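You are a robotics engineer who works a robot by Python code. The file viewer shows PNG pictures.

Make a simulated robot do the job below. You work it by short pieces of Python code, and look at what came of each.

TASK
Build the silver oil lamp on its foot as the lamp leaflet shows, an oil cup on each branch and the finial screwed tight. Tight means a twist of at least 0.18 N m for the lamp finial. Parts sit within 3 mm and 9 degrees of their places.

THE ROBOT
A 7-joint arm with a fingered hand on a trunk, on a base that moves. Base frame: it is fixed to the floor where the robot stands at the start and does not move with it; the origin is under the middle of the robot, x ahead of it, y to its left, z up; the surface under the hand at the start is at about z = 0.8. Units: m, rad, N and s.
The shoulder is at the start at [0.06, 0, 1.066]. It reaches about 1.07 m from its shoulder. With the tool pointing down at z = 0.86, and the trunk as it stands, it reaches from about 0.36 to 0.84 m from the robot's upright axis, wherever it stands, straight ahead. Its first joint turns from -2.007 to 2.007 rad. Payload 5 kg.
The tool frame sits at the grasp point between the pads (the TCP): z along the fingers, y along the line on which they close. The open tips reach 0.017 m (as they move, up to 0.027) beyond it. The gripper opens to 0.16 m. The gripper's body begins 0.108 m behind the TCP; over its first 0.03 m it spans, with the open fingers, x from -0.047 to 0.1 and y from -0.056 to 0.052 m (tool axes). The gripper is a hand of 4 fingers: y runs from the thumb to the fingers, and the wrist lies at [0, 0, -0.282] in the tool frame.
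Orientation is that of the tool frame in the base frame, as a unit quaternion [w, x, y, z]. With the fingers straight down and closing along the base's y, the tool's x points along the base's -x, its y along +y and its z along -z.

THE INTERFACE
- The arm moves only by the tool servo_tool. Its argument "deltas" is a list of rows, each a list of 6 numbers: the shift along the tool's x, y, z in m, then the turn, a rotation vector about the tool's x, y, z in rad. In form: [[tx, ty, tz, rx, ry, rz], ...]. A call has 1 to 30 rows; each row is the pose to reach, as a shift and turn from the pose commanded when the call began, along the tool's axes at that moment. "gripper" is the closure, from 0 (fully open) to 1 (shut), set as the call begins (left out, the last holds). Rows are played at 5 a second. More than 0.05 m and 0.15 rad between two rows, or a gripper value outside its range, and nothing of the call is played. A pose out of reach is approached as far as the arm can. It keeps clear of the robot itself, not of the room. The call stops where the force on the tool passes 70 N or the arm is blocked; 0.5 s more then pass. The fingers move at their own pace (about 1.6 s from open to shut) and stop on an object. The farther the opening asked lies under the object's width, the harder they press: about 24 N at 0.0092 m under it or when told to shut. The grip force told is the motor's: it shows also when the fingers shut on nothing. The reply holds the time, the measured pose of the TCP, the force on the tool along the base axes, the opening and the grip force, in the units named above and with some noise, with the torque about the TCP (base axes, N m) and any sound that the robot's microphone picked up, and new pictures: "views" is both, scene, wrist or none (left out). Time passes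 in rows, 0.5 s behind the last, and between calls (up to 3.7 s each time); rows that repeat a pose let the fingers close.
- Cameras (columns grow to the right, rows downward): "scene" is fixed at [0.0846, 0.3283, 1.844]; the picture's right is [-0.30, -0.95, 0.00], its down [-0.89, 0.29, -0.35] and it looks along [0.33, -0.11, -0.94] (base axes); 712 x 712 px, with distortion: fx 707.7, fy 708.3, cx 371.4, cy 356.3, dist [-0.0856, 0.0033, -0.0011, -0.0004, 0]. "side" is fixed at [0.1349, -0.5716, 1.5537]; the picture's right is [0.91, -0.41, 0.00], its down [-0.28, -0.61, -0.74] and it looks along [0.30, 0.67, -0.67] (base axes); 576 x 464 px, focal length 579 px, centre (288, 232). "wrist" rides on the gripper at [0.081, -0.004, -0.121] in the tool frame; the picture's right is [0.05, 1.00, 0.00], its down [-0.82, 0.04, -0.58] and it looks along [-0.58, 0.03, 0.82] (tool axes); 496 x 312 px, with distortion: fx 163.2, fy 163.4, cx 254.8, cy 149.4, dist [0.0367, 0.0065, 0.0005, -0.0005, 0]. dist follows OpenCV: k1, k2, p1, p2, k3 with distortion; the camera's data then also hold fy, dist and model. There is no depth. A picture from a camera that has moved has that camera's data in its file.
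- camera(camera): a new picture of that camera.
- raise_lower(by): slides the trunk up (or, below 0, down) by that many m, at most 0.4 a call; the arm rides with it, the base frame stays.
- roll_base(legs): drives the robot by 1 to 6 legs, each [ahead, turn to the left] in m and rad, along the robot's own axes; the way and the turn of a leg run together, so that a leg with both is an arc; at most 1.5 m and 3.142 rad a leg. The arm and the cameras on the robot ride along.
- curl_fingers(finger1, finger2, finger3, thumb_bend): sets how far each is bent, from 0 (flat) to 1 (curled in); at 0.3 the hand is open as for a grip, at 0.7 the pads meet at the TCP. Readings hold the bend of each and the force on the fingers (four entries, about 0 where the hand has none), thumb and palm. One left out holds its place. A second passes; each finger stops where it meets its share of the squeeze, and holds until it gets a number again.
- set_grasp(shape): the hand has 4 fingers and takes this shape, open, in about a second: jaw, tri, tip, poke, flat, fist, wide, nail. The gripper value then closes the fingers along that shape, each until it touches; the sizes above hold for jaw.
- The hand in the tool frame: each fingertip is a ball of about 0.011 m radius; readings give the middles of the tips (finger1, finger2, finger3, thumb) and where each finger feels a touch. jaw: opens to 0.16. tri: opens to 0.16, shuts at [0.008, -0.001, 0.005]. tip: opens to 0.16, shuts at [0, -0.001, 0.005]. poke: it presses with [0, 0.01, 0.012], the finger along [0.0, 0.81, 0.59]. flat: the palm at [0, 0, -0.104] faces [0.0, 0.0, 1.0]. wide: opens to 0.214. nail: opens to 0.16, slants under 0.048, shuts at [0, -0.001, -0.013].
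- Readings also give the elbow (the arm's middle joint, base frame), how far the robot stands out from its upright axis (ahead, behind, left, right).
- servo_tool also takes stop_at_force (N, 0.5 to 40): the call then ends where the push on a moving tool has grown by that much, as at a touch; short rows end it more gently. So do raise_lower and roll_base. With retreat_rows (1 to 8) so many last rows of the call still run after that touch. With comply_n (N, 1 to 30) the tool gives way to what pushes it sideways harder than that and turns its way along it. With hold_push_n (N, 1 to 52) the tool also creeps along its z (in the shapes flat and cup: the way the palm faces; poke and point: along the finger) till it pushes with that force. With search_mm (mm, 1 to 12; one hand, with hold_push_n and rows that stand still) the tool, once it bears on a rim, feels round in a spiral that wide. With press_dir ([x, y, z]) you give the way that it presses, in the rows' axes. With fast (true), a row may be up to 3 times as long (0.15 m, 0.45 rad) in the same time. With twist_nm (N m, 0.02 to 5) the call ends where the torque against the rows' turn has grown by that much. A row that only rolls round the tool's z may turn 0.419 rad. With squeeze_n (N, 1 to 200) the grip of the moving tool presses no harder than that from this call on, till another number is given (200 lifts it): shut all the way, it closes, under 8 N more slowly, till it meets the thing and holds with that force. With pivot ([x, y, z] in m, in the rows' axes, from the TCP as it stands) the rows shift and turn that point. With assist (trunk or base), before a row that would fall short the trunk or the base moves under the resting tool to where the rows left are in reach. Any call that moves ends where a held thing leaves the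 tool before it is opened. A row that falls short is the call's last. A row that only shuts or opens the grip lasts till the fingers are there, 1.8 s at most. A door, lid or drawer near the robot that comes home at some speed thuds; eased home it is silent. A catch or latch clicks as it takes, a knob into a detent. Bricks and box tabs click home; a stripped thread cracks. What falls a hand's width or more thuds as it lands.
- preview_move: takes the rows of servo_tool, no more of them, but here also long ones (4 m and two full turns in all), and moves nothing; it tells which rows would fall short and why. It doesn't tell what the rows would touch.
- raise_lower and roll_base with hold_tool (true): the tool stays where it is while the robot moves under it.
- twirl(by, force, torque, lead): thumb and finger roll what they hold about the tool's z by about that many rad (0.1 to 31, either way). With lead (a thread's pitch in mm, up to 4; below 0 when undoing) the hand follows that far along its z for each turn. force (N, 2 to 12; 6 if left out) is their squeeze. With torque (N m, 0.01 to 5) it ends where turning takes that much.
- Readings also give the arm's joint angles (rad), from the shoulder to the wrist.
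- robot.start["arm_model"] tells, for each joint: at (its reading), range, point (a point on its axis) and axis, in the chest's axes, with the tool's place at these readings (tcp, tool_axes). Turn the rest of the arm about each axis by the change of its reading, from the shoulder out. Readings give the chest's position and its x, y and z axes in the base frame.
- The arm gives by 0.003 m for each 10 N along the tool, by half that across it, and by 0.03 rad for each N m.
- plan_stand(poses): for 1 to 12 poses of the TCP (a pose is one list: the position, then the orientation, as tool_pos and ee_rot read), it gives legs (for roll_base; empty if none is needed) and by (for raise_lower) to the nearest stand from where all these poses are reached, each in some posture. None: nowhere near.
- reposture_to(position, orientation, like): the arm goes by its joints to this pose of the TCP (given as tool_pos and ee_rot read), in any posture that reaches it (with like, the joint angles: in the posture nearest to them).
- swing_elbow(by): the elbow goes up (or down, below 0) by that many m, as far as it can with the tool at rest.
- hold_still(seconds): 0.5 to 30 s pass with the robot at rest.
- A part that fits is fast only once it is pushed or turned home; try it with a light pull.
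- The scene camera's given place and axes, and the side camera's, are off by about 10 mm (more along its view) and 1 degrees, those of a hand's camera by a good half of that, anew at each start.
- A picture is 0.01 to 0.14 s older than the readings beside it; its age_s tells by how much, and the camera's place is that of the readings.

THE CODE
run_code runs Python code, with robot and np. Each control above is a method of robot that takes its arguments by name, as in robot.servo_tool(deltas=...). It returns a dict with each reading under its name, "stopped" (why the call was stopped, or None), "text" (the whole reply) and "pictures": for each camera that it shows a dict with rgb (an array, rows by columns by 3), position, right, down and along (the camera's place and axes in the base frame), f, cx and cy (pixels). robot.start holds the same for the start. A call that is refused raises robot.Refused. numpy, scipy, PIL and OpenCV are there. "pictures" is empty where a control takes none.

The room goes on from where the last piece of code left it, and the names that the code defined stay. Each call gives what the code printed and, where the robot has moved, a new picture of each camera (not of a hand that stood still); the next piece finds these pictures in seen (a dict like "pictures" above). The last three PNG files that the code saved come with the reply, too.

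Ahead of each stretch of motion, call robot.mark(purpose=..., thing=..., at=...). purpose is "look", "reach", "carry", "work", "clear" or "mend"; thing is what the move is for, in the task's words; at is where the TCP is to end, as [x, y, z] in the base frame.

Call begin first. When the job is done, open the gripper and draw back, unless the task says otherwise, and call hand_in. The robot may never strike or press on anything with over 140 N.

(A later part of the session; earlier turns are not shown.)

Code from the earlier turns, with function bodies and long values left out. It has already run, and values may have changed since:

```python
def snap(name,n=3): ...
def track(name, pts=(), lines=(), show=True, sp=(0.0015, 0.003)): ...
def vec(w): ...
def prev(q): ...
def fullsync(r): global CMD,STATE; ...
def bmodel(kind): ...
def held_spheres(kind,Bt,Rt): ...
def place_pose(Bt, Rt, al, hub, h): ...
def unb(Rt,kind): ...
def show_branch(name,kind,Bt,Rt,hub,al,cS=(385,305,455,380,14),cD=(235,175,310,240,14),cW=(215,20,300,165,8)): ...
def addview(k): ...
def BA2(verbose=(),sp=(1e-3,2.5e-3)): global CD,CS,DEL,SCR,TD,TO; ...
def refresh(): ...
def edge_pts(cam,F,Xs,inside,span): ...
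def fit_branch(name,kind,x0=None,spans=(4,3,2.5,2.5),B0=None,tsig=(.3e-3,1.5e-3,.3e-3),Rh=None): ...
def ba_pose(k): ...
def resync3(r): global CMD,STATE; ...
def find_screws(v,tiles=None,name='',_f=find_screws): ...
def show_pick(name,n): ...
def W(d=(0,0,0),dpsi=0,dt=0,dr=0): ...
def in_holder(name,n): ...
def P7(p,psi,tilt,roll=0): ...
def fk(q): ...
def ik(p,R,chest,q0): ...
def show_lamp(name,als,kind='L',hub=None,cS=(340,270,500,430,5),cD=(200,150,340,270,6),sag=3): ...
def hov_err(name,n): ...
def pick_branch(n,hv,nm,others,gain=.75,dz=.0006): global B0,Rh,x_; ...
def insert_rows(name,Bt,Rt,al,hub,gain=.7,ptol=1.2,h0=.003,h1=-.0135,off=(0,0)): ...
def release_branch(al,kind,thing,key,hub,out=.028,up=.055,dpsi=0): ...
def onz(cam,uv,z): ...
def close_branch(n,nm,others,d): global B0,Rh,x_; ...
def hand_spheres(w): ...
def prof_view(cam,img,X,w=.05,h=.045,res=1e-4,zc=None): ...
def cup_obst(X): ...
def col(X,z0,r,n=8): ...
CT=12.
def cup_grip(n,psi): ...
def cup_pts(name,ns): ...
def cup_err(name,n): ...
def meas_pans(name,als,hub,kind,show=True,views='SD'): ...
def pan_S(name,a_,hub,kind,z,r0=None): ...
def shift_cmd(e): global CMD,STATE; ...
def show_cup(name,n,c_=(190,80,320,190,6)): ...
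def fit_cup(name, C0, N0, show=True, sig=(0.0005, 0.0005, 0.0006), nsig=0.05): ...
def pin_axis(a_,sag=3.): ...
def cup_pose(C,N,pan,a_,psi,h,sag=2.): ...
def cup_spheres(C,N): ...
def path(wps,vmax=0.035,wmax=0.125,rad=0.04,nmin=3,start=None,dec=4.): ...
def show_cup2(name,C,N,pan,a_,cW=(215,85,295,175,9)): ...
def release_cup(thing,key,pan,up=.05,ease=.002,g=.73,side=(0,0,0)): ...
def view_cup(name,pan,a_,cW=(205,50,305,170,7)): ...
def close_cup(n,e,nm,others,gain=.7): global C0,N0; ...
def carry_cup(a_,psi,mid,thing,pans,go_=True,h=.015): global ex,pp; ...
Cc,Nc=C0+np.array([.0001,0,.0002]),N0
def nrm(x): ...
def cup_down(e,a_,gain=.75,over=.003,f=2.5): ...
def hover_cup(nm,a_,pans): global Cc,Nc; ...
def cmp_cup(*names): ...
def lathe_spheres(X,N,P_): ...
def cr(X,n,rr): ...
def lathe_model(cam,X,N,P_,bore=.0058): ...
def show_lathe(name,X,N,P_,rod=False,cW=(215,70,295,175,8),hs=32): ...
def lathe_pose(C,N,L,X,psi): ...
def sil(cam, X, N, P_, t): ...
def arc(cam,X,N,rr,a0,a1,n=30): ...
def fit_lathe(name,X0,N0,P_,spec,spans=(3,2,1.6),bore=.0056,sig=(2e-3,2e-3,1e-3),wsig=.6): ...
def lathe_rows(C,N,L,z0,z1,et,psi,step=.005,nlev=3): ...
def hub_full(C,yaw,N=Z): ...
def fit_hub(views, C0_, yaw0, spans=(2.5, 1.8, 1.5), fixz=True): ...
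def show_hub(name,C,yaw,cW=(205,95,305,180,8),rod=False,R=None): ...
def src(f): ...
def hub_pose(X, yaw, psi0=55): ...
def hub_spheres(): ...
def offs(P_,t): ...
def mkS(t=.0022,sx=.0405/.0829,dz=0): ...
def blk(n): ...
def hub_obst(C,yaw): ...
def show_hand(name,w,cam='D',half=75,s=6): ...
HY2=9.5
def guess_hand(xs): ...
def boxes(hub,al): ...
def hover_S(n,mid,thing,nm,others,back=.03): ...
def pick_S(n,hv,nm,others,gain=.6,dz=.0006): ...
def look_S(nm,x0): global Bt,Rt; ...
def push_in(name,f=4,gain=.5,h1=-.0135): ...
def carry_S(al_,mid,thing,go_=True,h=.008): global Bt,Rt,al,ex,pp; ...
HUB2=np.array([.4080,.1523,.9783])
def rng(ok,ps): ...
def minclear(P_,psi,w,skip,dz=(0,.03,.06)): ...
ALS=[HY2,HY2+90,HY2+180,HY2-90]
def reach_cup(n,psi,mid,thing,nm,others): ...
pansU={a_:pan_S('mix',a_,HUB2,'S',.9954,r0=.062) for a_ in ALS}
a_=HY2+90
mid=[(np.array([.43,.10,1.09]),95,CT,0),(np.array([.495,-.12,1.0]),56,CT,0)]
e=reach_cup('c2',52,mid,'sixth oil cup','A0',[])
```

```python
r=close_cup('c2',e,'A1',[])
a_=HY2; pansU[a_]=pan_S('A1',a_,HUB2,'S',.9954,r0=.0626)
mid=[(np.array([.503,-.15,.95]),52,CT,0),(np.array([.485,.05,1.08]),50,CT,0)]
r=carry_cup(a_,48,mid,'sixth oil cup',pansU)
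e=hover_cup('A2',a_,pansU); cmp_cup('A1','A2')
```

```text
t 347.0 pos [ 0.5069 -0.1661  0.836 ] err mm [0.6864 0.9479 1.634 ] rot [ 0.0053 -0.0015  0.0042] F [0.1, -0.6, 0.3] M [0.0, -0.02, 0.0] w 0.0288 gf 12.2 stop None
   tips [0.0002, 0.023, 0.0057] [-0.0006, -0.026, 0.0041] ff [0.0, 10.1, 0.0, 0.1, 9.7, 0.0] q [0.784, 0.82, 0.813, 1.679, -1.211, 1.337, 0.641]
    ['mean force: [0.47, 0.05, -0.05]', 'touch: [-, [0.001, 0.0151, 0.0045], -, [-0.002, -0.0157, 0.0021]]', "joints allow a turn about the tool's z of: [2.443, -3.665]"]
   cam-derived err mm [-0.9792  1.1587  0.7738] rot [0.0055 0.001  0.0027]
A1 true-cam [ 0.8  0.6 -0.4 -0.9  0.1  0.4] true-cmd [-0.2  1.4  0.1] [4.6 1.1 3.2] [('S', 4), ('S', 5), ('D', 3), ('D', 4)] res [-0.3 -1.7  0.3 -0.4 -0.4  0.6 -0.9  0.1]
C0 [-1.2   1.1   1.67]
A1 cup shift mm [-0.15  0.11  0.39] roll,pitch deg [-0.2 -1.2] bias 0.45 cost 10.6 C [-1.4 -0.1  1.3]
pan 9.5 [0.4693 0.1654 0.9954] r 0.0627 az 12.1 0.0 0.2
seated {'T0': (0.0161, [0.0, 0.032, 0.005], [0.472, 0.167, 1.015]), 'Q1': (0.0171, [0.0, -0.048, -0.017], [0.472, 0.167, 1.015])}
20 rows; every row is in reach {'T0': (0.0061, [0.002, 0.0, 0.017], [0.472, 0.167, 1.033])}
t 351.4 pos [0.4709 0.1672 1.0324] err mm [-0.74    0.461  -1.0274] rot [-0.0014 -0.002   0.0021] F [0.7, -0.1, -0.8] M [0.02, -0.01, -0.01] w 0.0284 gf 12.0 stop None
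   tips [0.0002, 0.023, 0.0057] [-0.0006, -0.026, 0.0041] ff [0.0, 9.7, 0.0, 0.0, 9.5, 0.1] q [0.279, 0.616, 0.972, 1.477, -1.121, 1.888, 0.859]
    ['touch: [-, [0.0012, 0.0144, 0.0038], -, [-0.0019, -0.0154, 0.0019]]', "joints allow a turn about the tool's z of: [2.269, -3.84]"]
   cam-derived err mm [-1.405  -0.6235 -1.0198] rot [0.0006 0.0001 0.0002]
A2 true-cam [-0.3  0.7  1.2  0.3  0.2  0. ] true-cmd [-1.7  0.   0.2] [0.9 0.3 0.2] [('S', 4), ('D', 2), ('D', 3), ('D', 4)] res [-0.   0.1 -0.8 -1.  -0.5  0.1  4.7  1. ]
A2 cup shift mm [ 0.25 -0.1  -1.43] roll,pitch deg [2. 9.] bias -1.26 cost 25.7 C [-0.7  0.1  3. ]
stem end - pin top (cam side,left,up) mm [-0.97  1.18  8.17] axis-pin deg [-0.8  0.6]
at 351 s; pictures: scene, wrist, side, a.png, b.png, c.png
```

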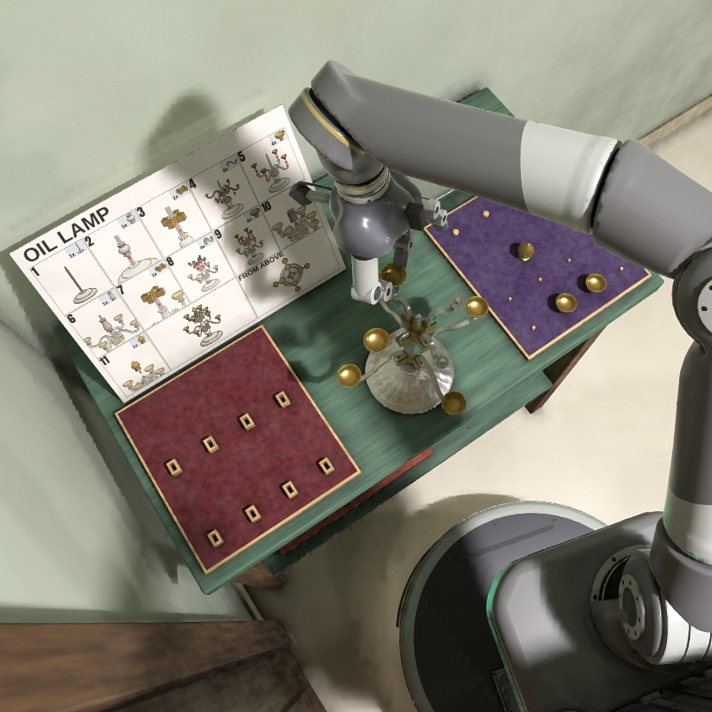

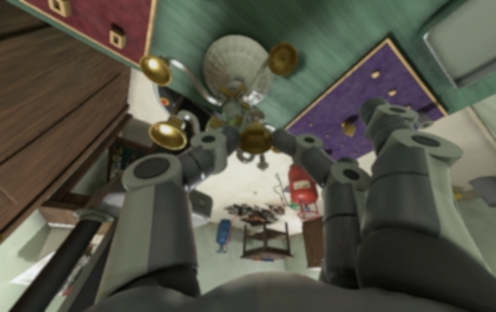

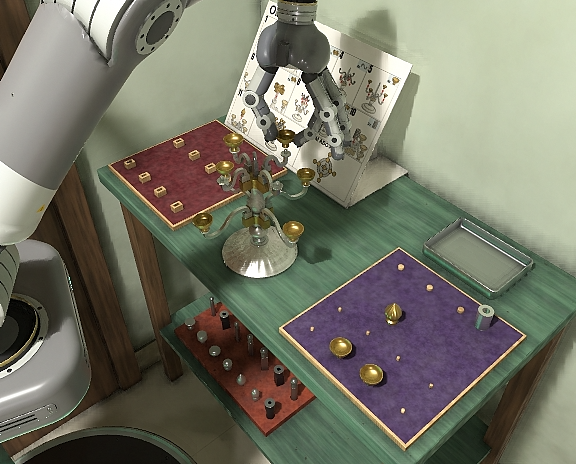

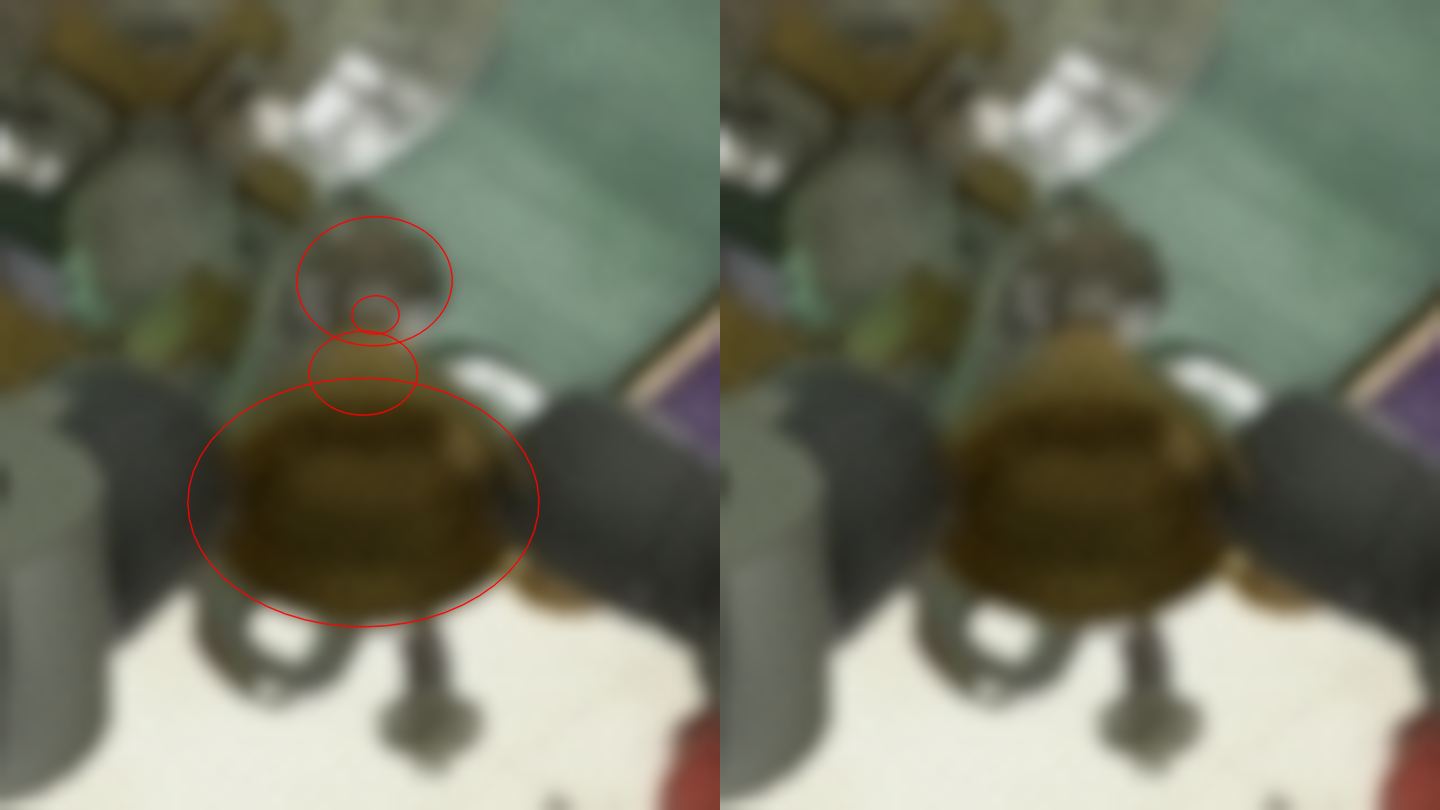

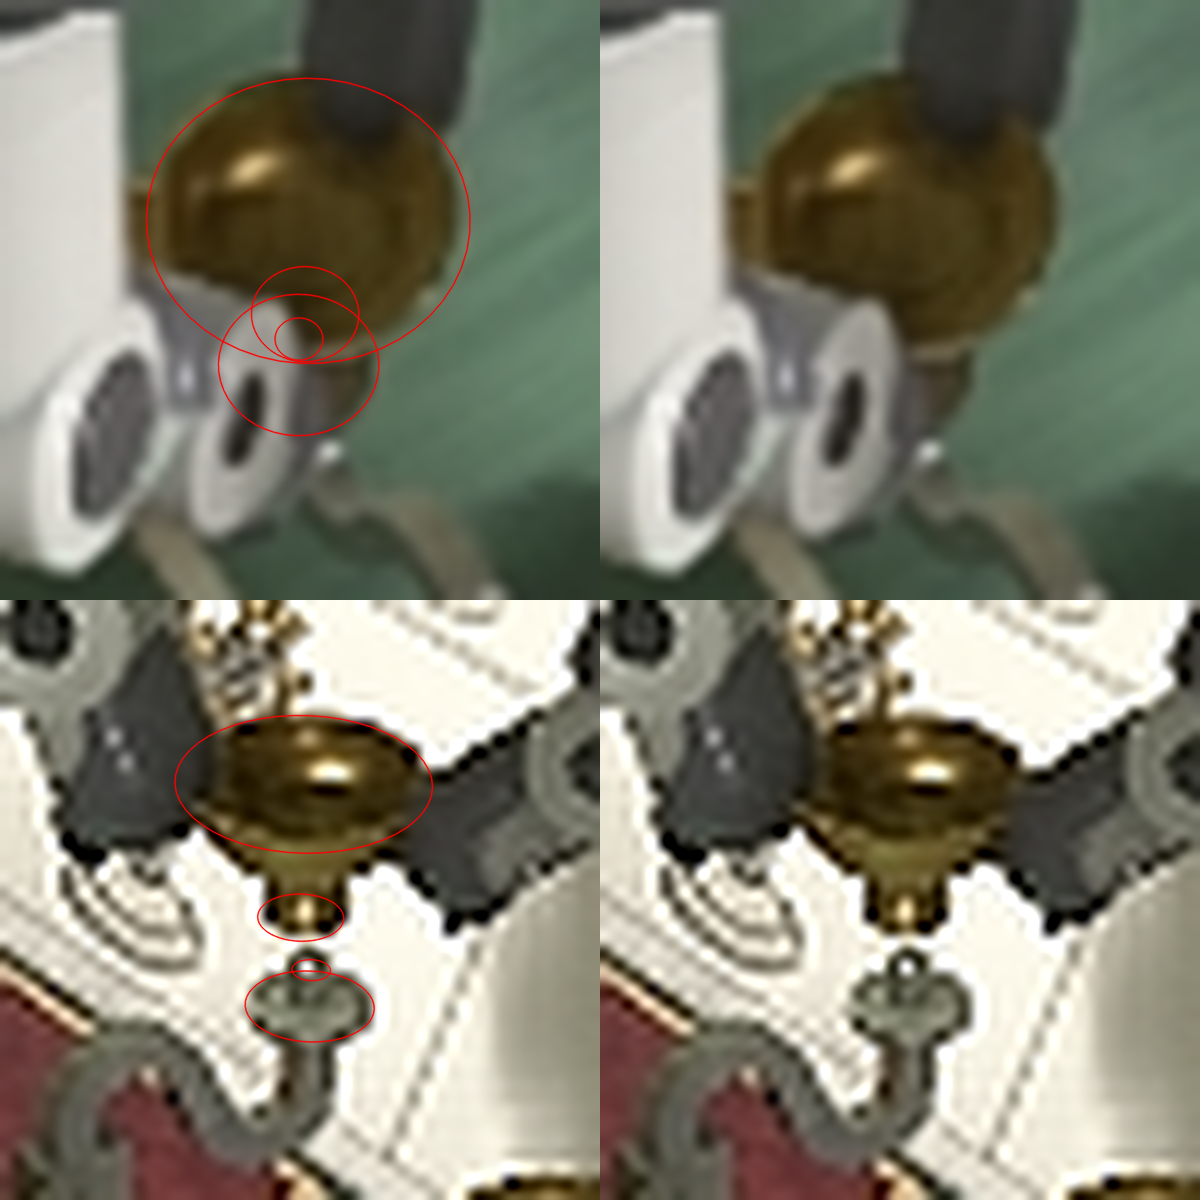

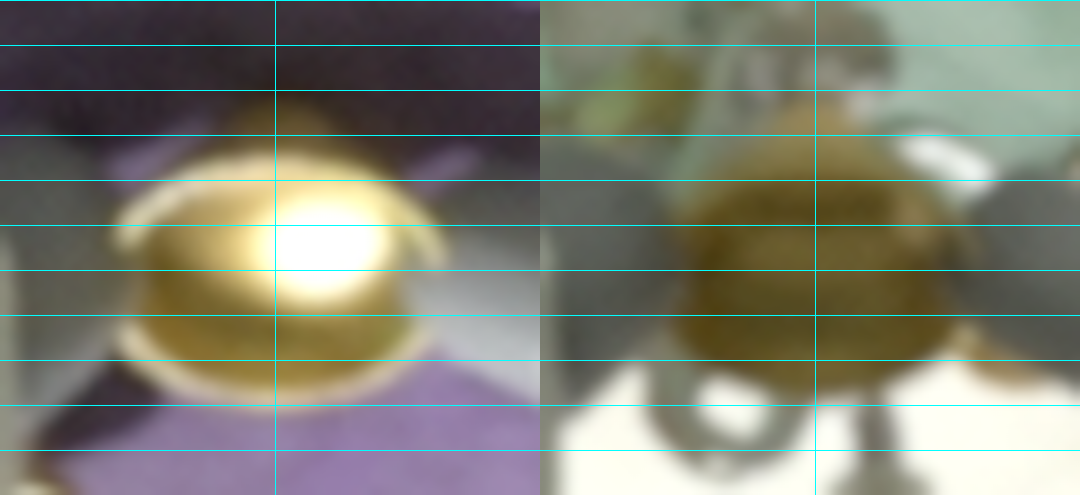

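```python
r=cup_down(e,a_,gain=.35,over=.003)
snap('A3'); track('A3'); e=show_cup2('A3',Cc,Nc,pansU[a_],a_)
```

```text
t 353.1 pos [0.4712 0.1675 1.016 ] err mm [-0.1861  0.9186  0.666 ] rot [-0.0011 -0.0019  0.0039] F [1.1, 0.3, 0.9] M [0.01, 0.04, 0.0] w 0.0279 gf 12.4 stop None
   tips [0.0002, 0.023, 0.0057] [-0.0003, -0.0261, 0.0029] ff [0.1, 10.0, 0.0, 0.0, 9.6, 0.0] q [0.279, 0.63, 0.967, 1.501, -1.112, 1.845, 0.888]
    ['touch: [-, [0.0007, 0.015, 0.0039], -, [-0.0021, -0.0163, 0.0024]]', "joints allow a turn about the tool's z of: [2.269, -3.84]"]
   cam-derived err mm [ 0.4188 -0.6397  1.0397] rot [0.0037 0.0002 0.0012]
A3 true-cam [-1.1  1.5  0.9 -0.5 -0.6  0.2] true-cmd [-0.7  0.8  1.9] [ 3.1 -0.4  1.5] [('S', 4), ('D', 3), ('D', 4)] res [-0.1 -0.5 -0.3  0.1  0.   0.5]
stem end - pin top (cam side,left,up) mm [ 0.07  1.09 -8.18] axis-pin deg [-0.9  0.5]
at 353 s; pictures: scene, wrist, side, a.png, b.png
```

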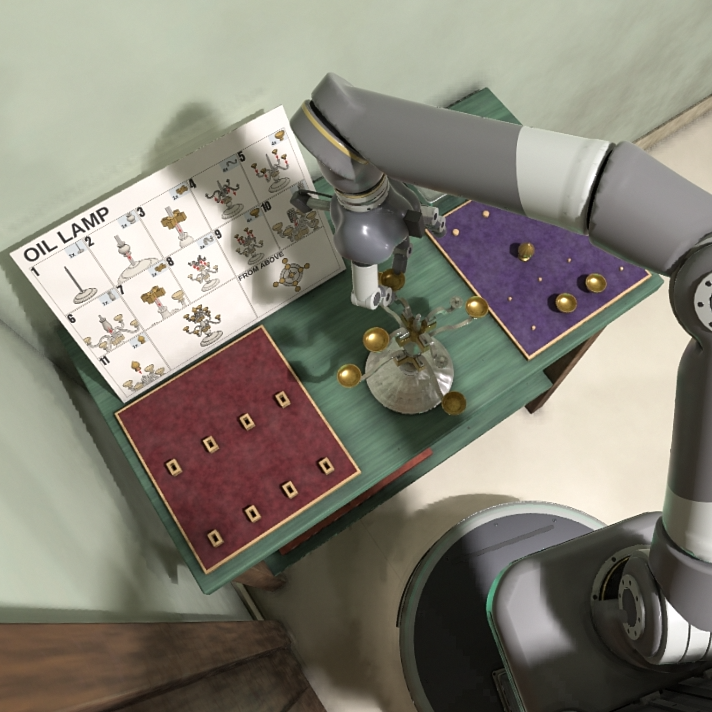

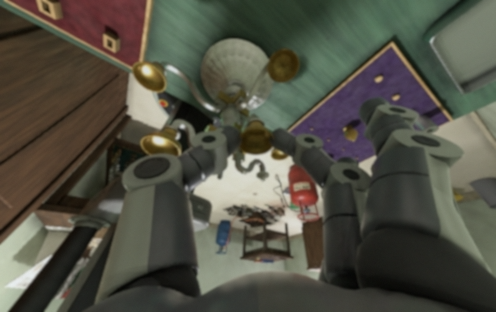

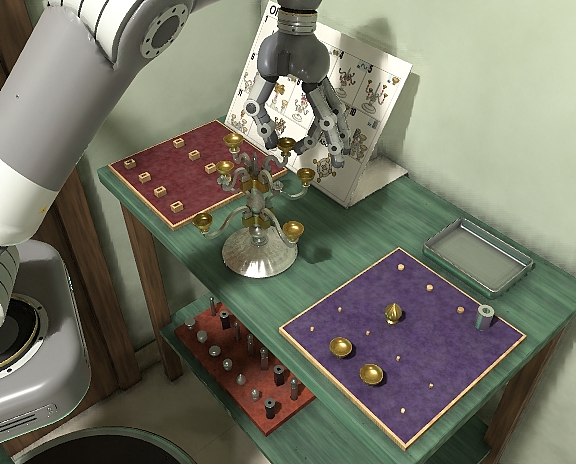

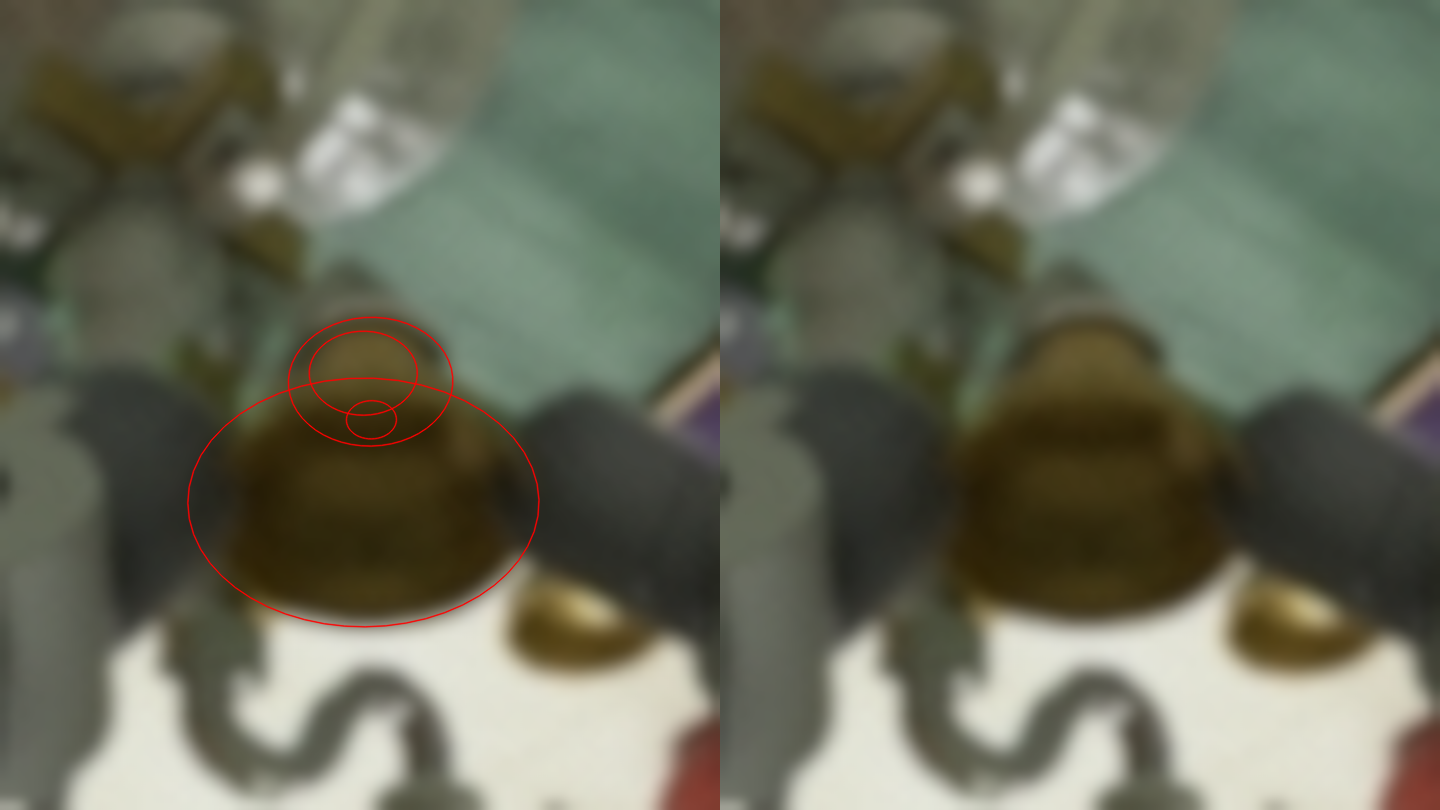

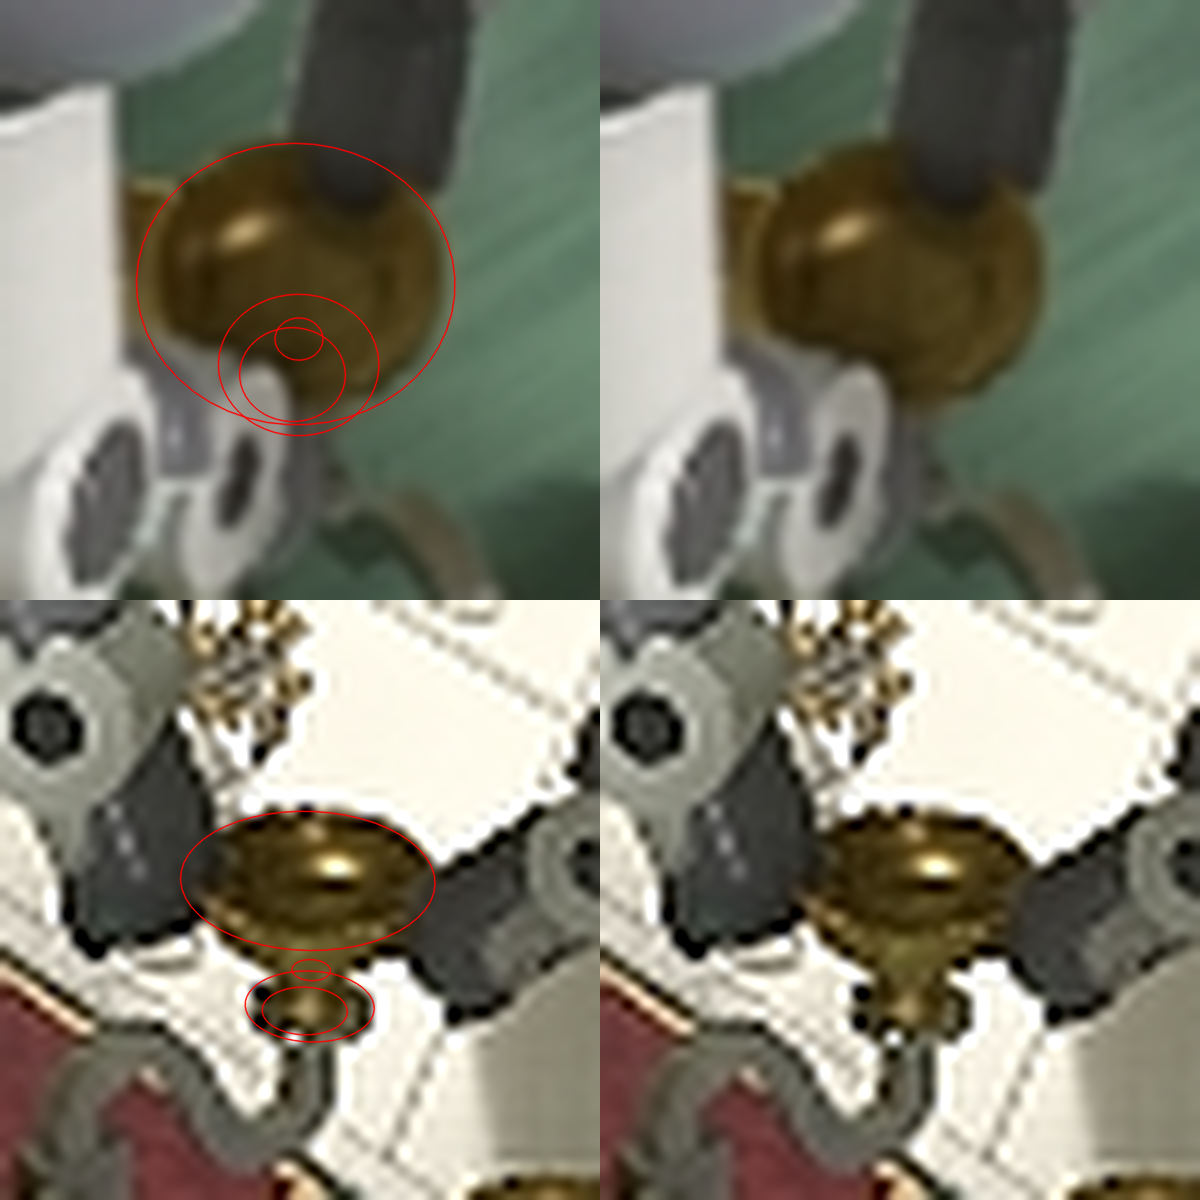

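```python
release_cup('sixth oil cup','Q0',pansU[a_],up=.05,ease=.001)
mid=[(np.array([.455,.03,1.075]),53,CT,0),(np.array([.43,-.11,.99]),58,CT,0)]
e=reach_cup('c7',58,mid,'seventh oil cup','B0',[])
show_lamp('B0',ALS,'S',HUB2,cS=(360,260,480,390,6),cD=(205,115,315,215,6))
```

```text
7 rows; every row is in reach {'T0': (0.0165, [0.0, 0.032, 0.005], [0.471, 0.167, 1.016]), 'Q1': (0.0174, [0.0, -0.048, -0.017], [0.471, 0.167, 1.016])}
t 355.0 pos [0.4708 0.1643 1.0627] err mm [-0.5861 -2.2814 -2.634 ] rot [-0.0011 -0.0019  0.0039] F [0.6, 0.4, -0.4] M [0.01, -0.02, 0.02] w 0.0429 gf 0.0 stop None
   tips [-0.0001, 0.0321, 0.0061] [-0.0002, -0.034, 0.0037] ff [0.0, 0.1, 0.1, 0.0, 0.0, 0.0] q [0.276, 0.583, 0.974, 1.428, -1.138, 1.974, 0.787]
    ["joints allow a turn about the tool's z of: [2.269, -3.84]"]
   cam-derived err mm [-2.9027 -1.8347 -1.3389] rot [ 0.0031 -0.0001  0.0018]
18 rows; every row is in reach {'c7': (0.0038, [0.0, 0.032, 0.005], [0.429, -0.122, 0.836]), 'c6': (0.0176, [0.0, 0.032, 0.005], [0.429, -0.122, 0.836])}
t 359.0 pos [ 0.4282 -0.1226  0.8349] err mm [-0.9285 -0.8477 -0.1184] rot [-0.0038  0.0014 -0.0004] F [0.3, 0.2, 0.6] M [0.01, -0.01, -0.04] w 0.0431 gf 0.0 stop None
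   tips [-0.0001, 0.0321, 0.0061] [-0.0002, -0.034, 0.0037] ff [0.0, 0.0, 0.0, 0.0, 0.1, 0.0] q [0.84, 0.653, 0.855, 1.991, -1.147, 1.164, 0.744]
    ["joints allow a turn about the tool's z of: [2.443, -3.665]"]
   cam-derived err mm [-2.0804 -2.4122  0.8519] rot [-0.0036  0.0038 -0.0021]
c7 [-1.7 -2. ] 1.09 0.25
B0 true-cam [ 1.2  1.5 -0.6 -1.2 -1.3  0.2] true-cmd [-0.9 -0.9  0.2] [-4.8  2.5 -2. ] [('S', 5), ('D', 3)] res [-0.  -0.1  0.4  0.2  0.5 -0.2]
err [-0.92 -0.94  0.23]
at 359 s; pictures: scene, wrist, side, a.png, b.png, c.png
```

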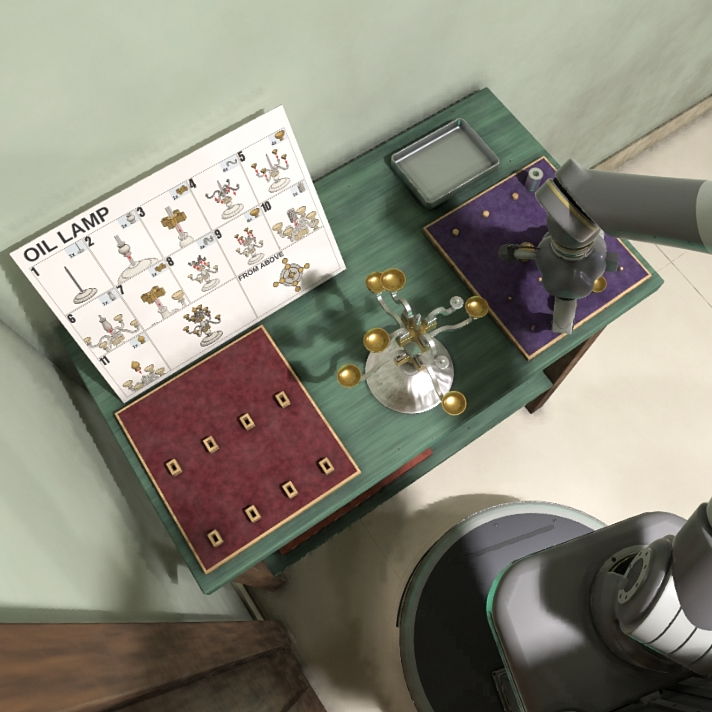

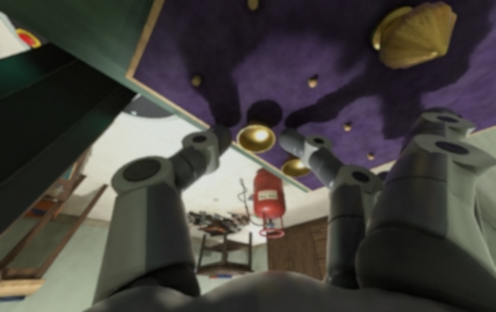

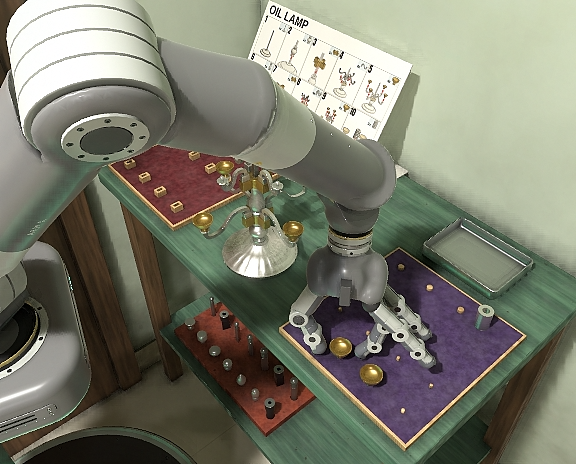

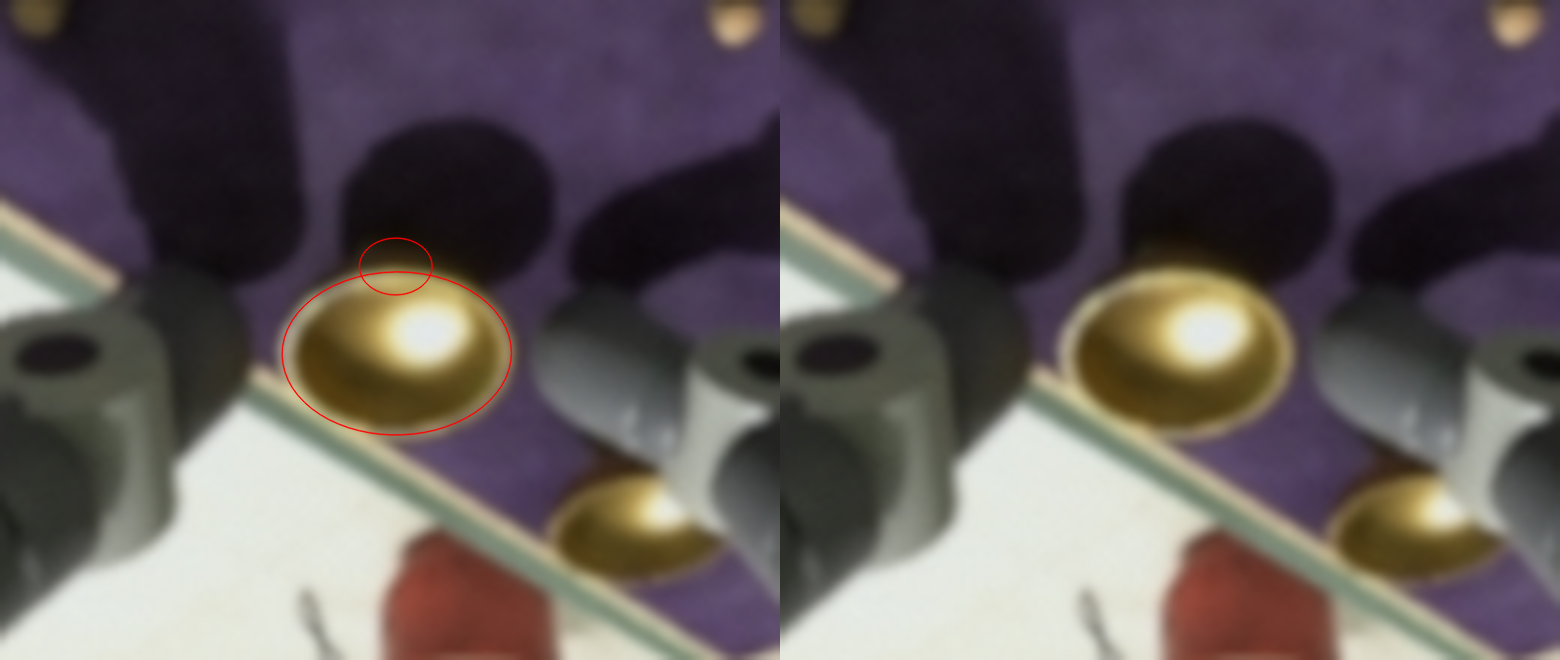

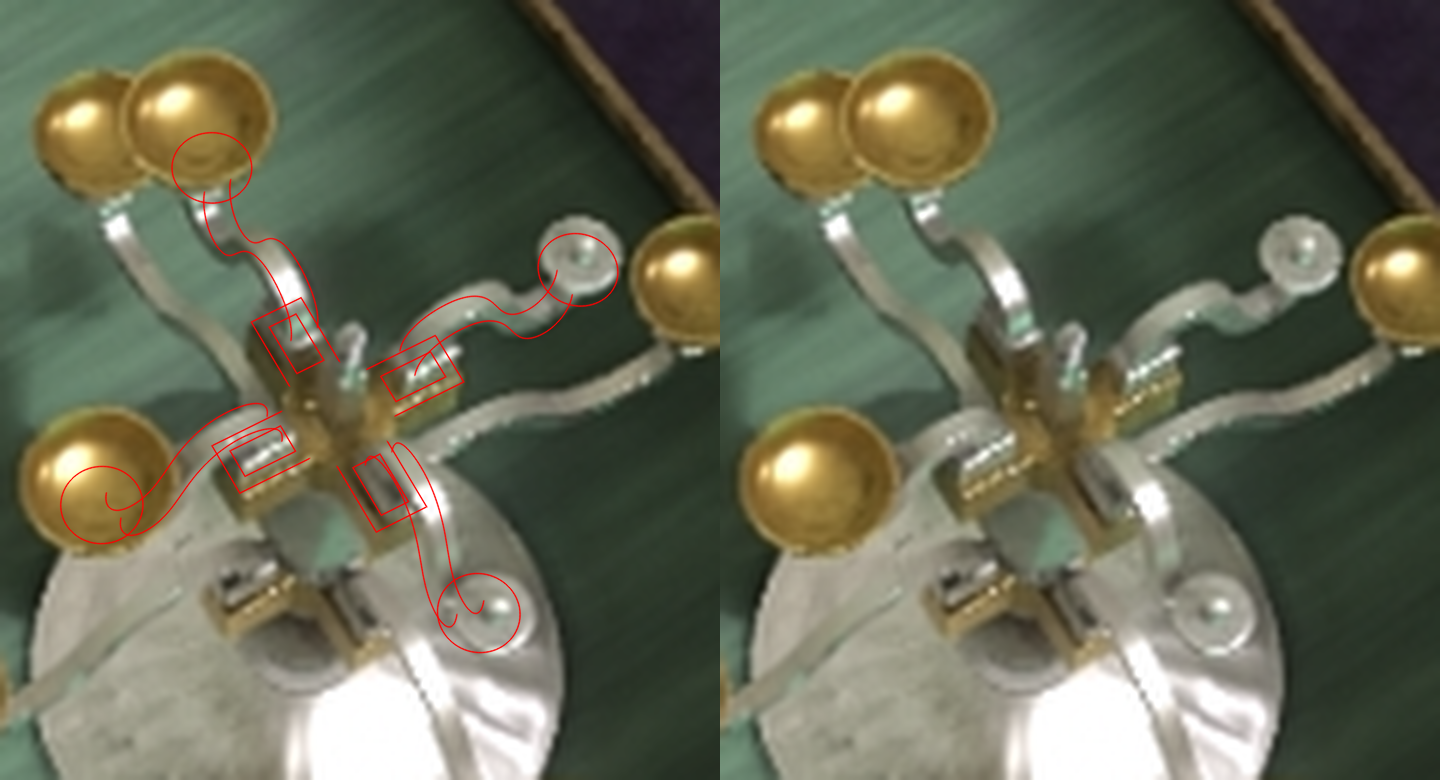

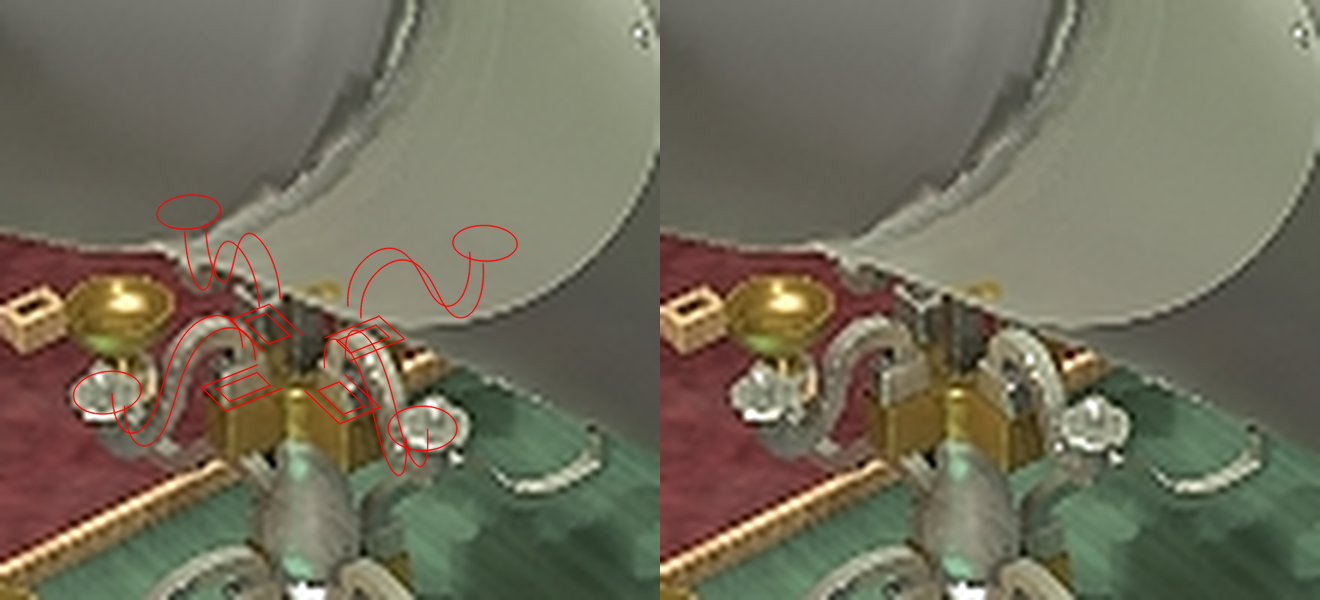

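```python
r=close_cup('c7',e,'B1',[])
a_=HY2-90; pm=meas_pans('B1',[a_,HY2+180],HUB2,'S',show=False); pansU[a_]=pan_S('B1',a_,HUB2,'S',float(np.clip(pm[a_][2],.9948,.9962)),r0=.0626)
mid=[(np.array([.428,-.115,.96]),58,CT,0),(np.array([.423,.02,1.075]),58,CT,0)]
r=carry_cup(a_,58,mid,'seventh oil cup',pansU)
e=hover_cup('B2',a_,pansU); cmp_cup('B1','B2')
```

```text
t 361.3 pos [ 0.4288 -0.1206  0.8351] err mm [-0.9731  0.4961  0.2449] rot [-0.0056  0.0005 -0.0002] F [-0.4, 0.5, 0.6] M [0.02, 0.0, 0.0] w 0.0286 gf 12.1 stop None
   tips [-0.0004, 0.0228, 0.0059] [0.0005, -0.0272, 0.0038] ff [0.0, 10.3, 0.0, 0.0, 10.1, 0.0] q [0.834, 0.656, 0.853, 1.988, -1.148, 1.166, 0.745]
    ['mean force: [-0.03, -0.01, -0.04]', 'touch: [-, [0.0007, 0.0145, 0.0031], -, [-0.0017, -0.0171, 0.0024]]', "joints allow a turn about the tool's z of: [4.538, -3.665]"]
   cam-derived err mm [-1.2927 -0.133   0.376 ] rot [-0.0026  0.0029 -0.0028]
B1 true-cam [ 0.9  0.  -1.1 -0.1  0.5  0. ] true-cmd [-0.1  0.2 -0.8] [-2.7  3.4 -2.8] [('S', 5), ('D', 3), ('D', 4)] res [ 0.2 -0.1  0.2  0.3 -0.5 -0.4]
C0 [-1.16  0.39  1.03]
B1 cup shift mm [-0.17  0.35  0.52] roll,pitch deg [ 0.2 -1.3] bias 0.48 cost 8.6 C [-1.4 -0.4  0.6]
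-80.5 S [ 3.1 -1.1] 0.2 0.16 | -80.5 D [3.2 0.7] 0.34 0.32 | [0.4207 0.0908 0.9956] r 0.0628 az -78.3 [ 0.    0.02  0.02 -0.01]
189.5 S [-0.3 -2.8] 0.07 0.22 | 189.5 D [ 1.2 -0.7] 0.77 0.37 | [0.3471 0.1395 0.9955] r 0.0622 az -168.1 [-0.11 -0.4  -0.44  0.24]
pan -80.5 [0.4208 0.0908 0.9956] r 0.0629 az -78.3 0.19 0.16
seated {'T3': (0.0115, [0.0, -0.034, 0.005], [0.422, 0.091, 1.015])}
17 rows; every row is in reach {'c6': (0.0199, [0.0, 0.027, 0.005], [0.429, -0.121, 0.84]), 'T3': (0.0063, [0.002, 0.0, 0.017], [0.422, 0.091, 1.033])}
t 365.0 pos [0.4222 0.0913 1.0336] err mm [0.4992 0.6858 0.5528] rot [-0.0035  0.0009  0.0009] F [-0.6, -0.1, -0.5] M [0.0, -0.01, -0.01] w 0.0286 gf 12.4 stop None
   tips [-0.0004, 0.0228, 0.0059] [0.0003, -0.0269, 0.0035] ff [0.0, 9.7, 0.1, 0.0, 9.6, 0.1] q [0.625, 0.407, 1.115, 1.777, -0.946, 1.663, 0.668]
    ['touch: [-, [0.0018, 0.0151, 0.0043], -, [-0.0022, -0.0172, 0.0016]]', "joints allow a turn about the tool's z of: [2.443, -3.84]"]
   cam-derived err mm [-1.6724 -1.1234  0.8048] rot [-0.0016  0.0042 -0.    ]
B2 true-cam [ 1.2  0.8 -0.1 -0.3 -0.3  0.2] true-cmd [-0.4 -0.3  0.7] [-1.9  3.9  0.2] [('S', 4), ('S', 5), ('D', 2), ('D', 3), ('D', 4)] res [-1.  -3.8  0.8  0.2 -1.4  0.4 -0.2  0.4 -0.2  0. ]
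B2 cup shift mm [ 0.25 -0.33 -1.29] roll,pitch deg [0.4 5.4] bias -1.36 cost 14.6 C [-0.6  0.3  2.2]
stem end - pin top (cam side,left,up) mm [-0.7   0.14  8.68] axis-pin deg [1.  0.5]
at 365 s; pictures: scene, wrist, side, a.png, b.png, c.png
```

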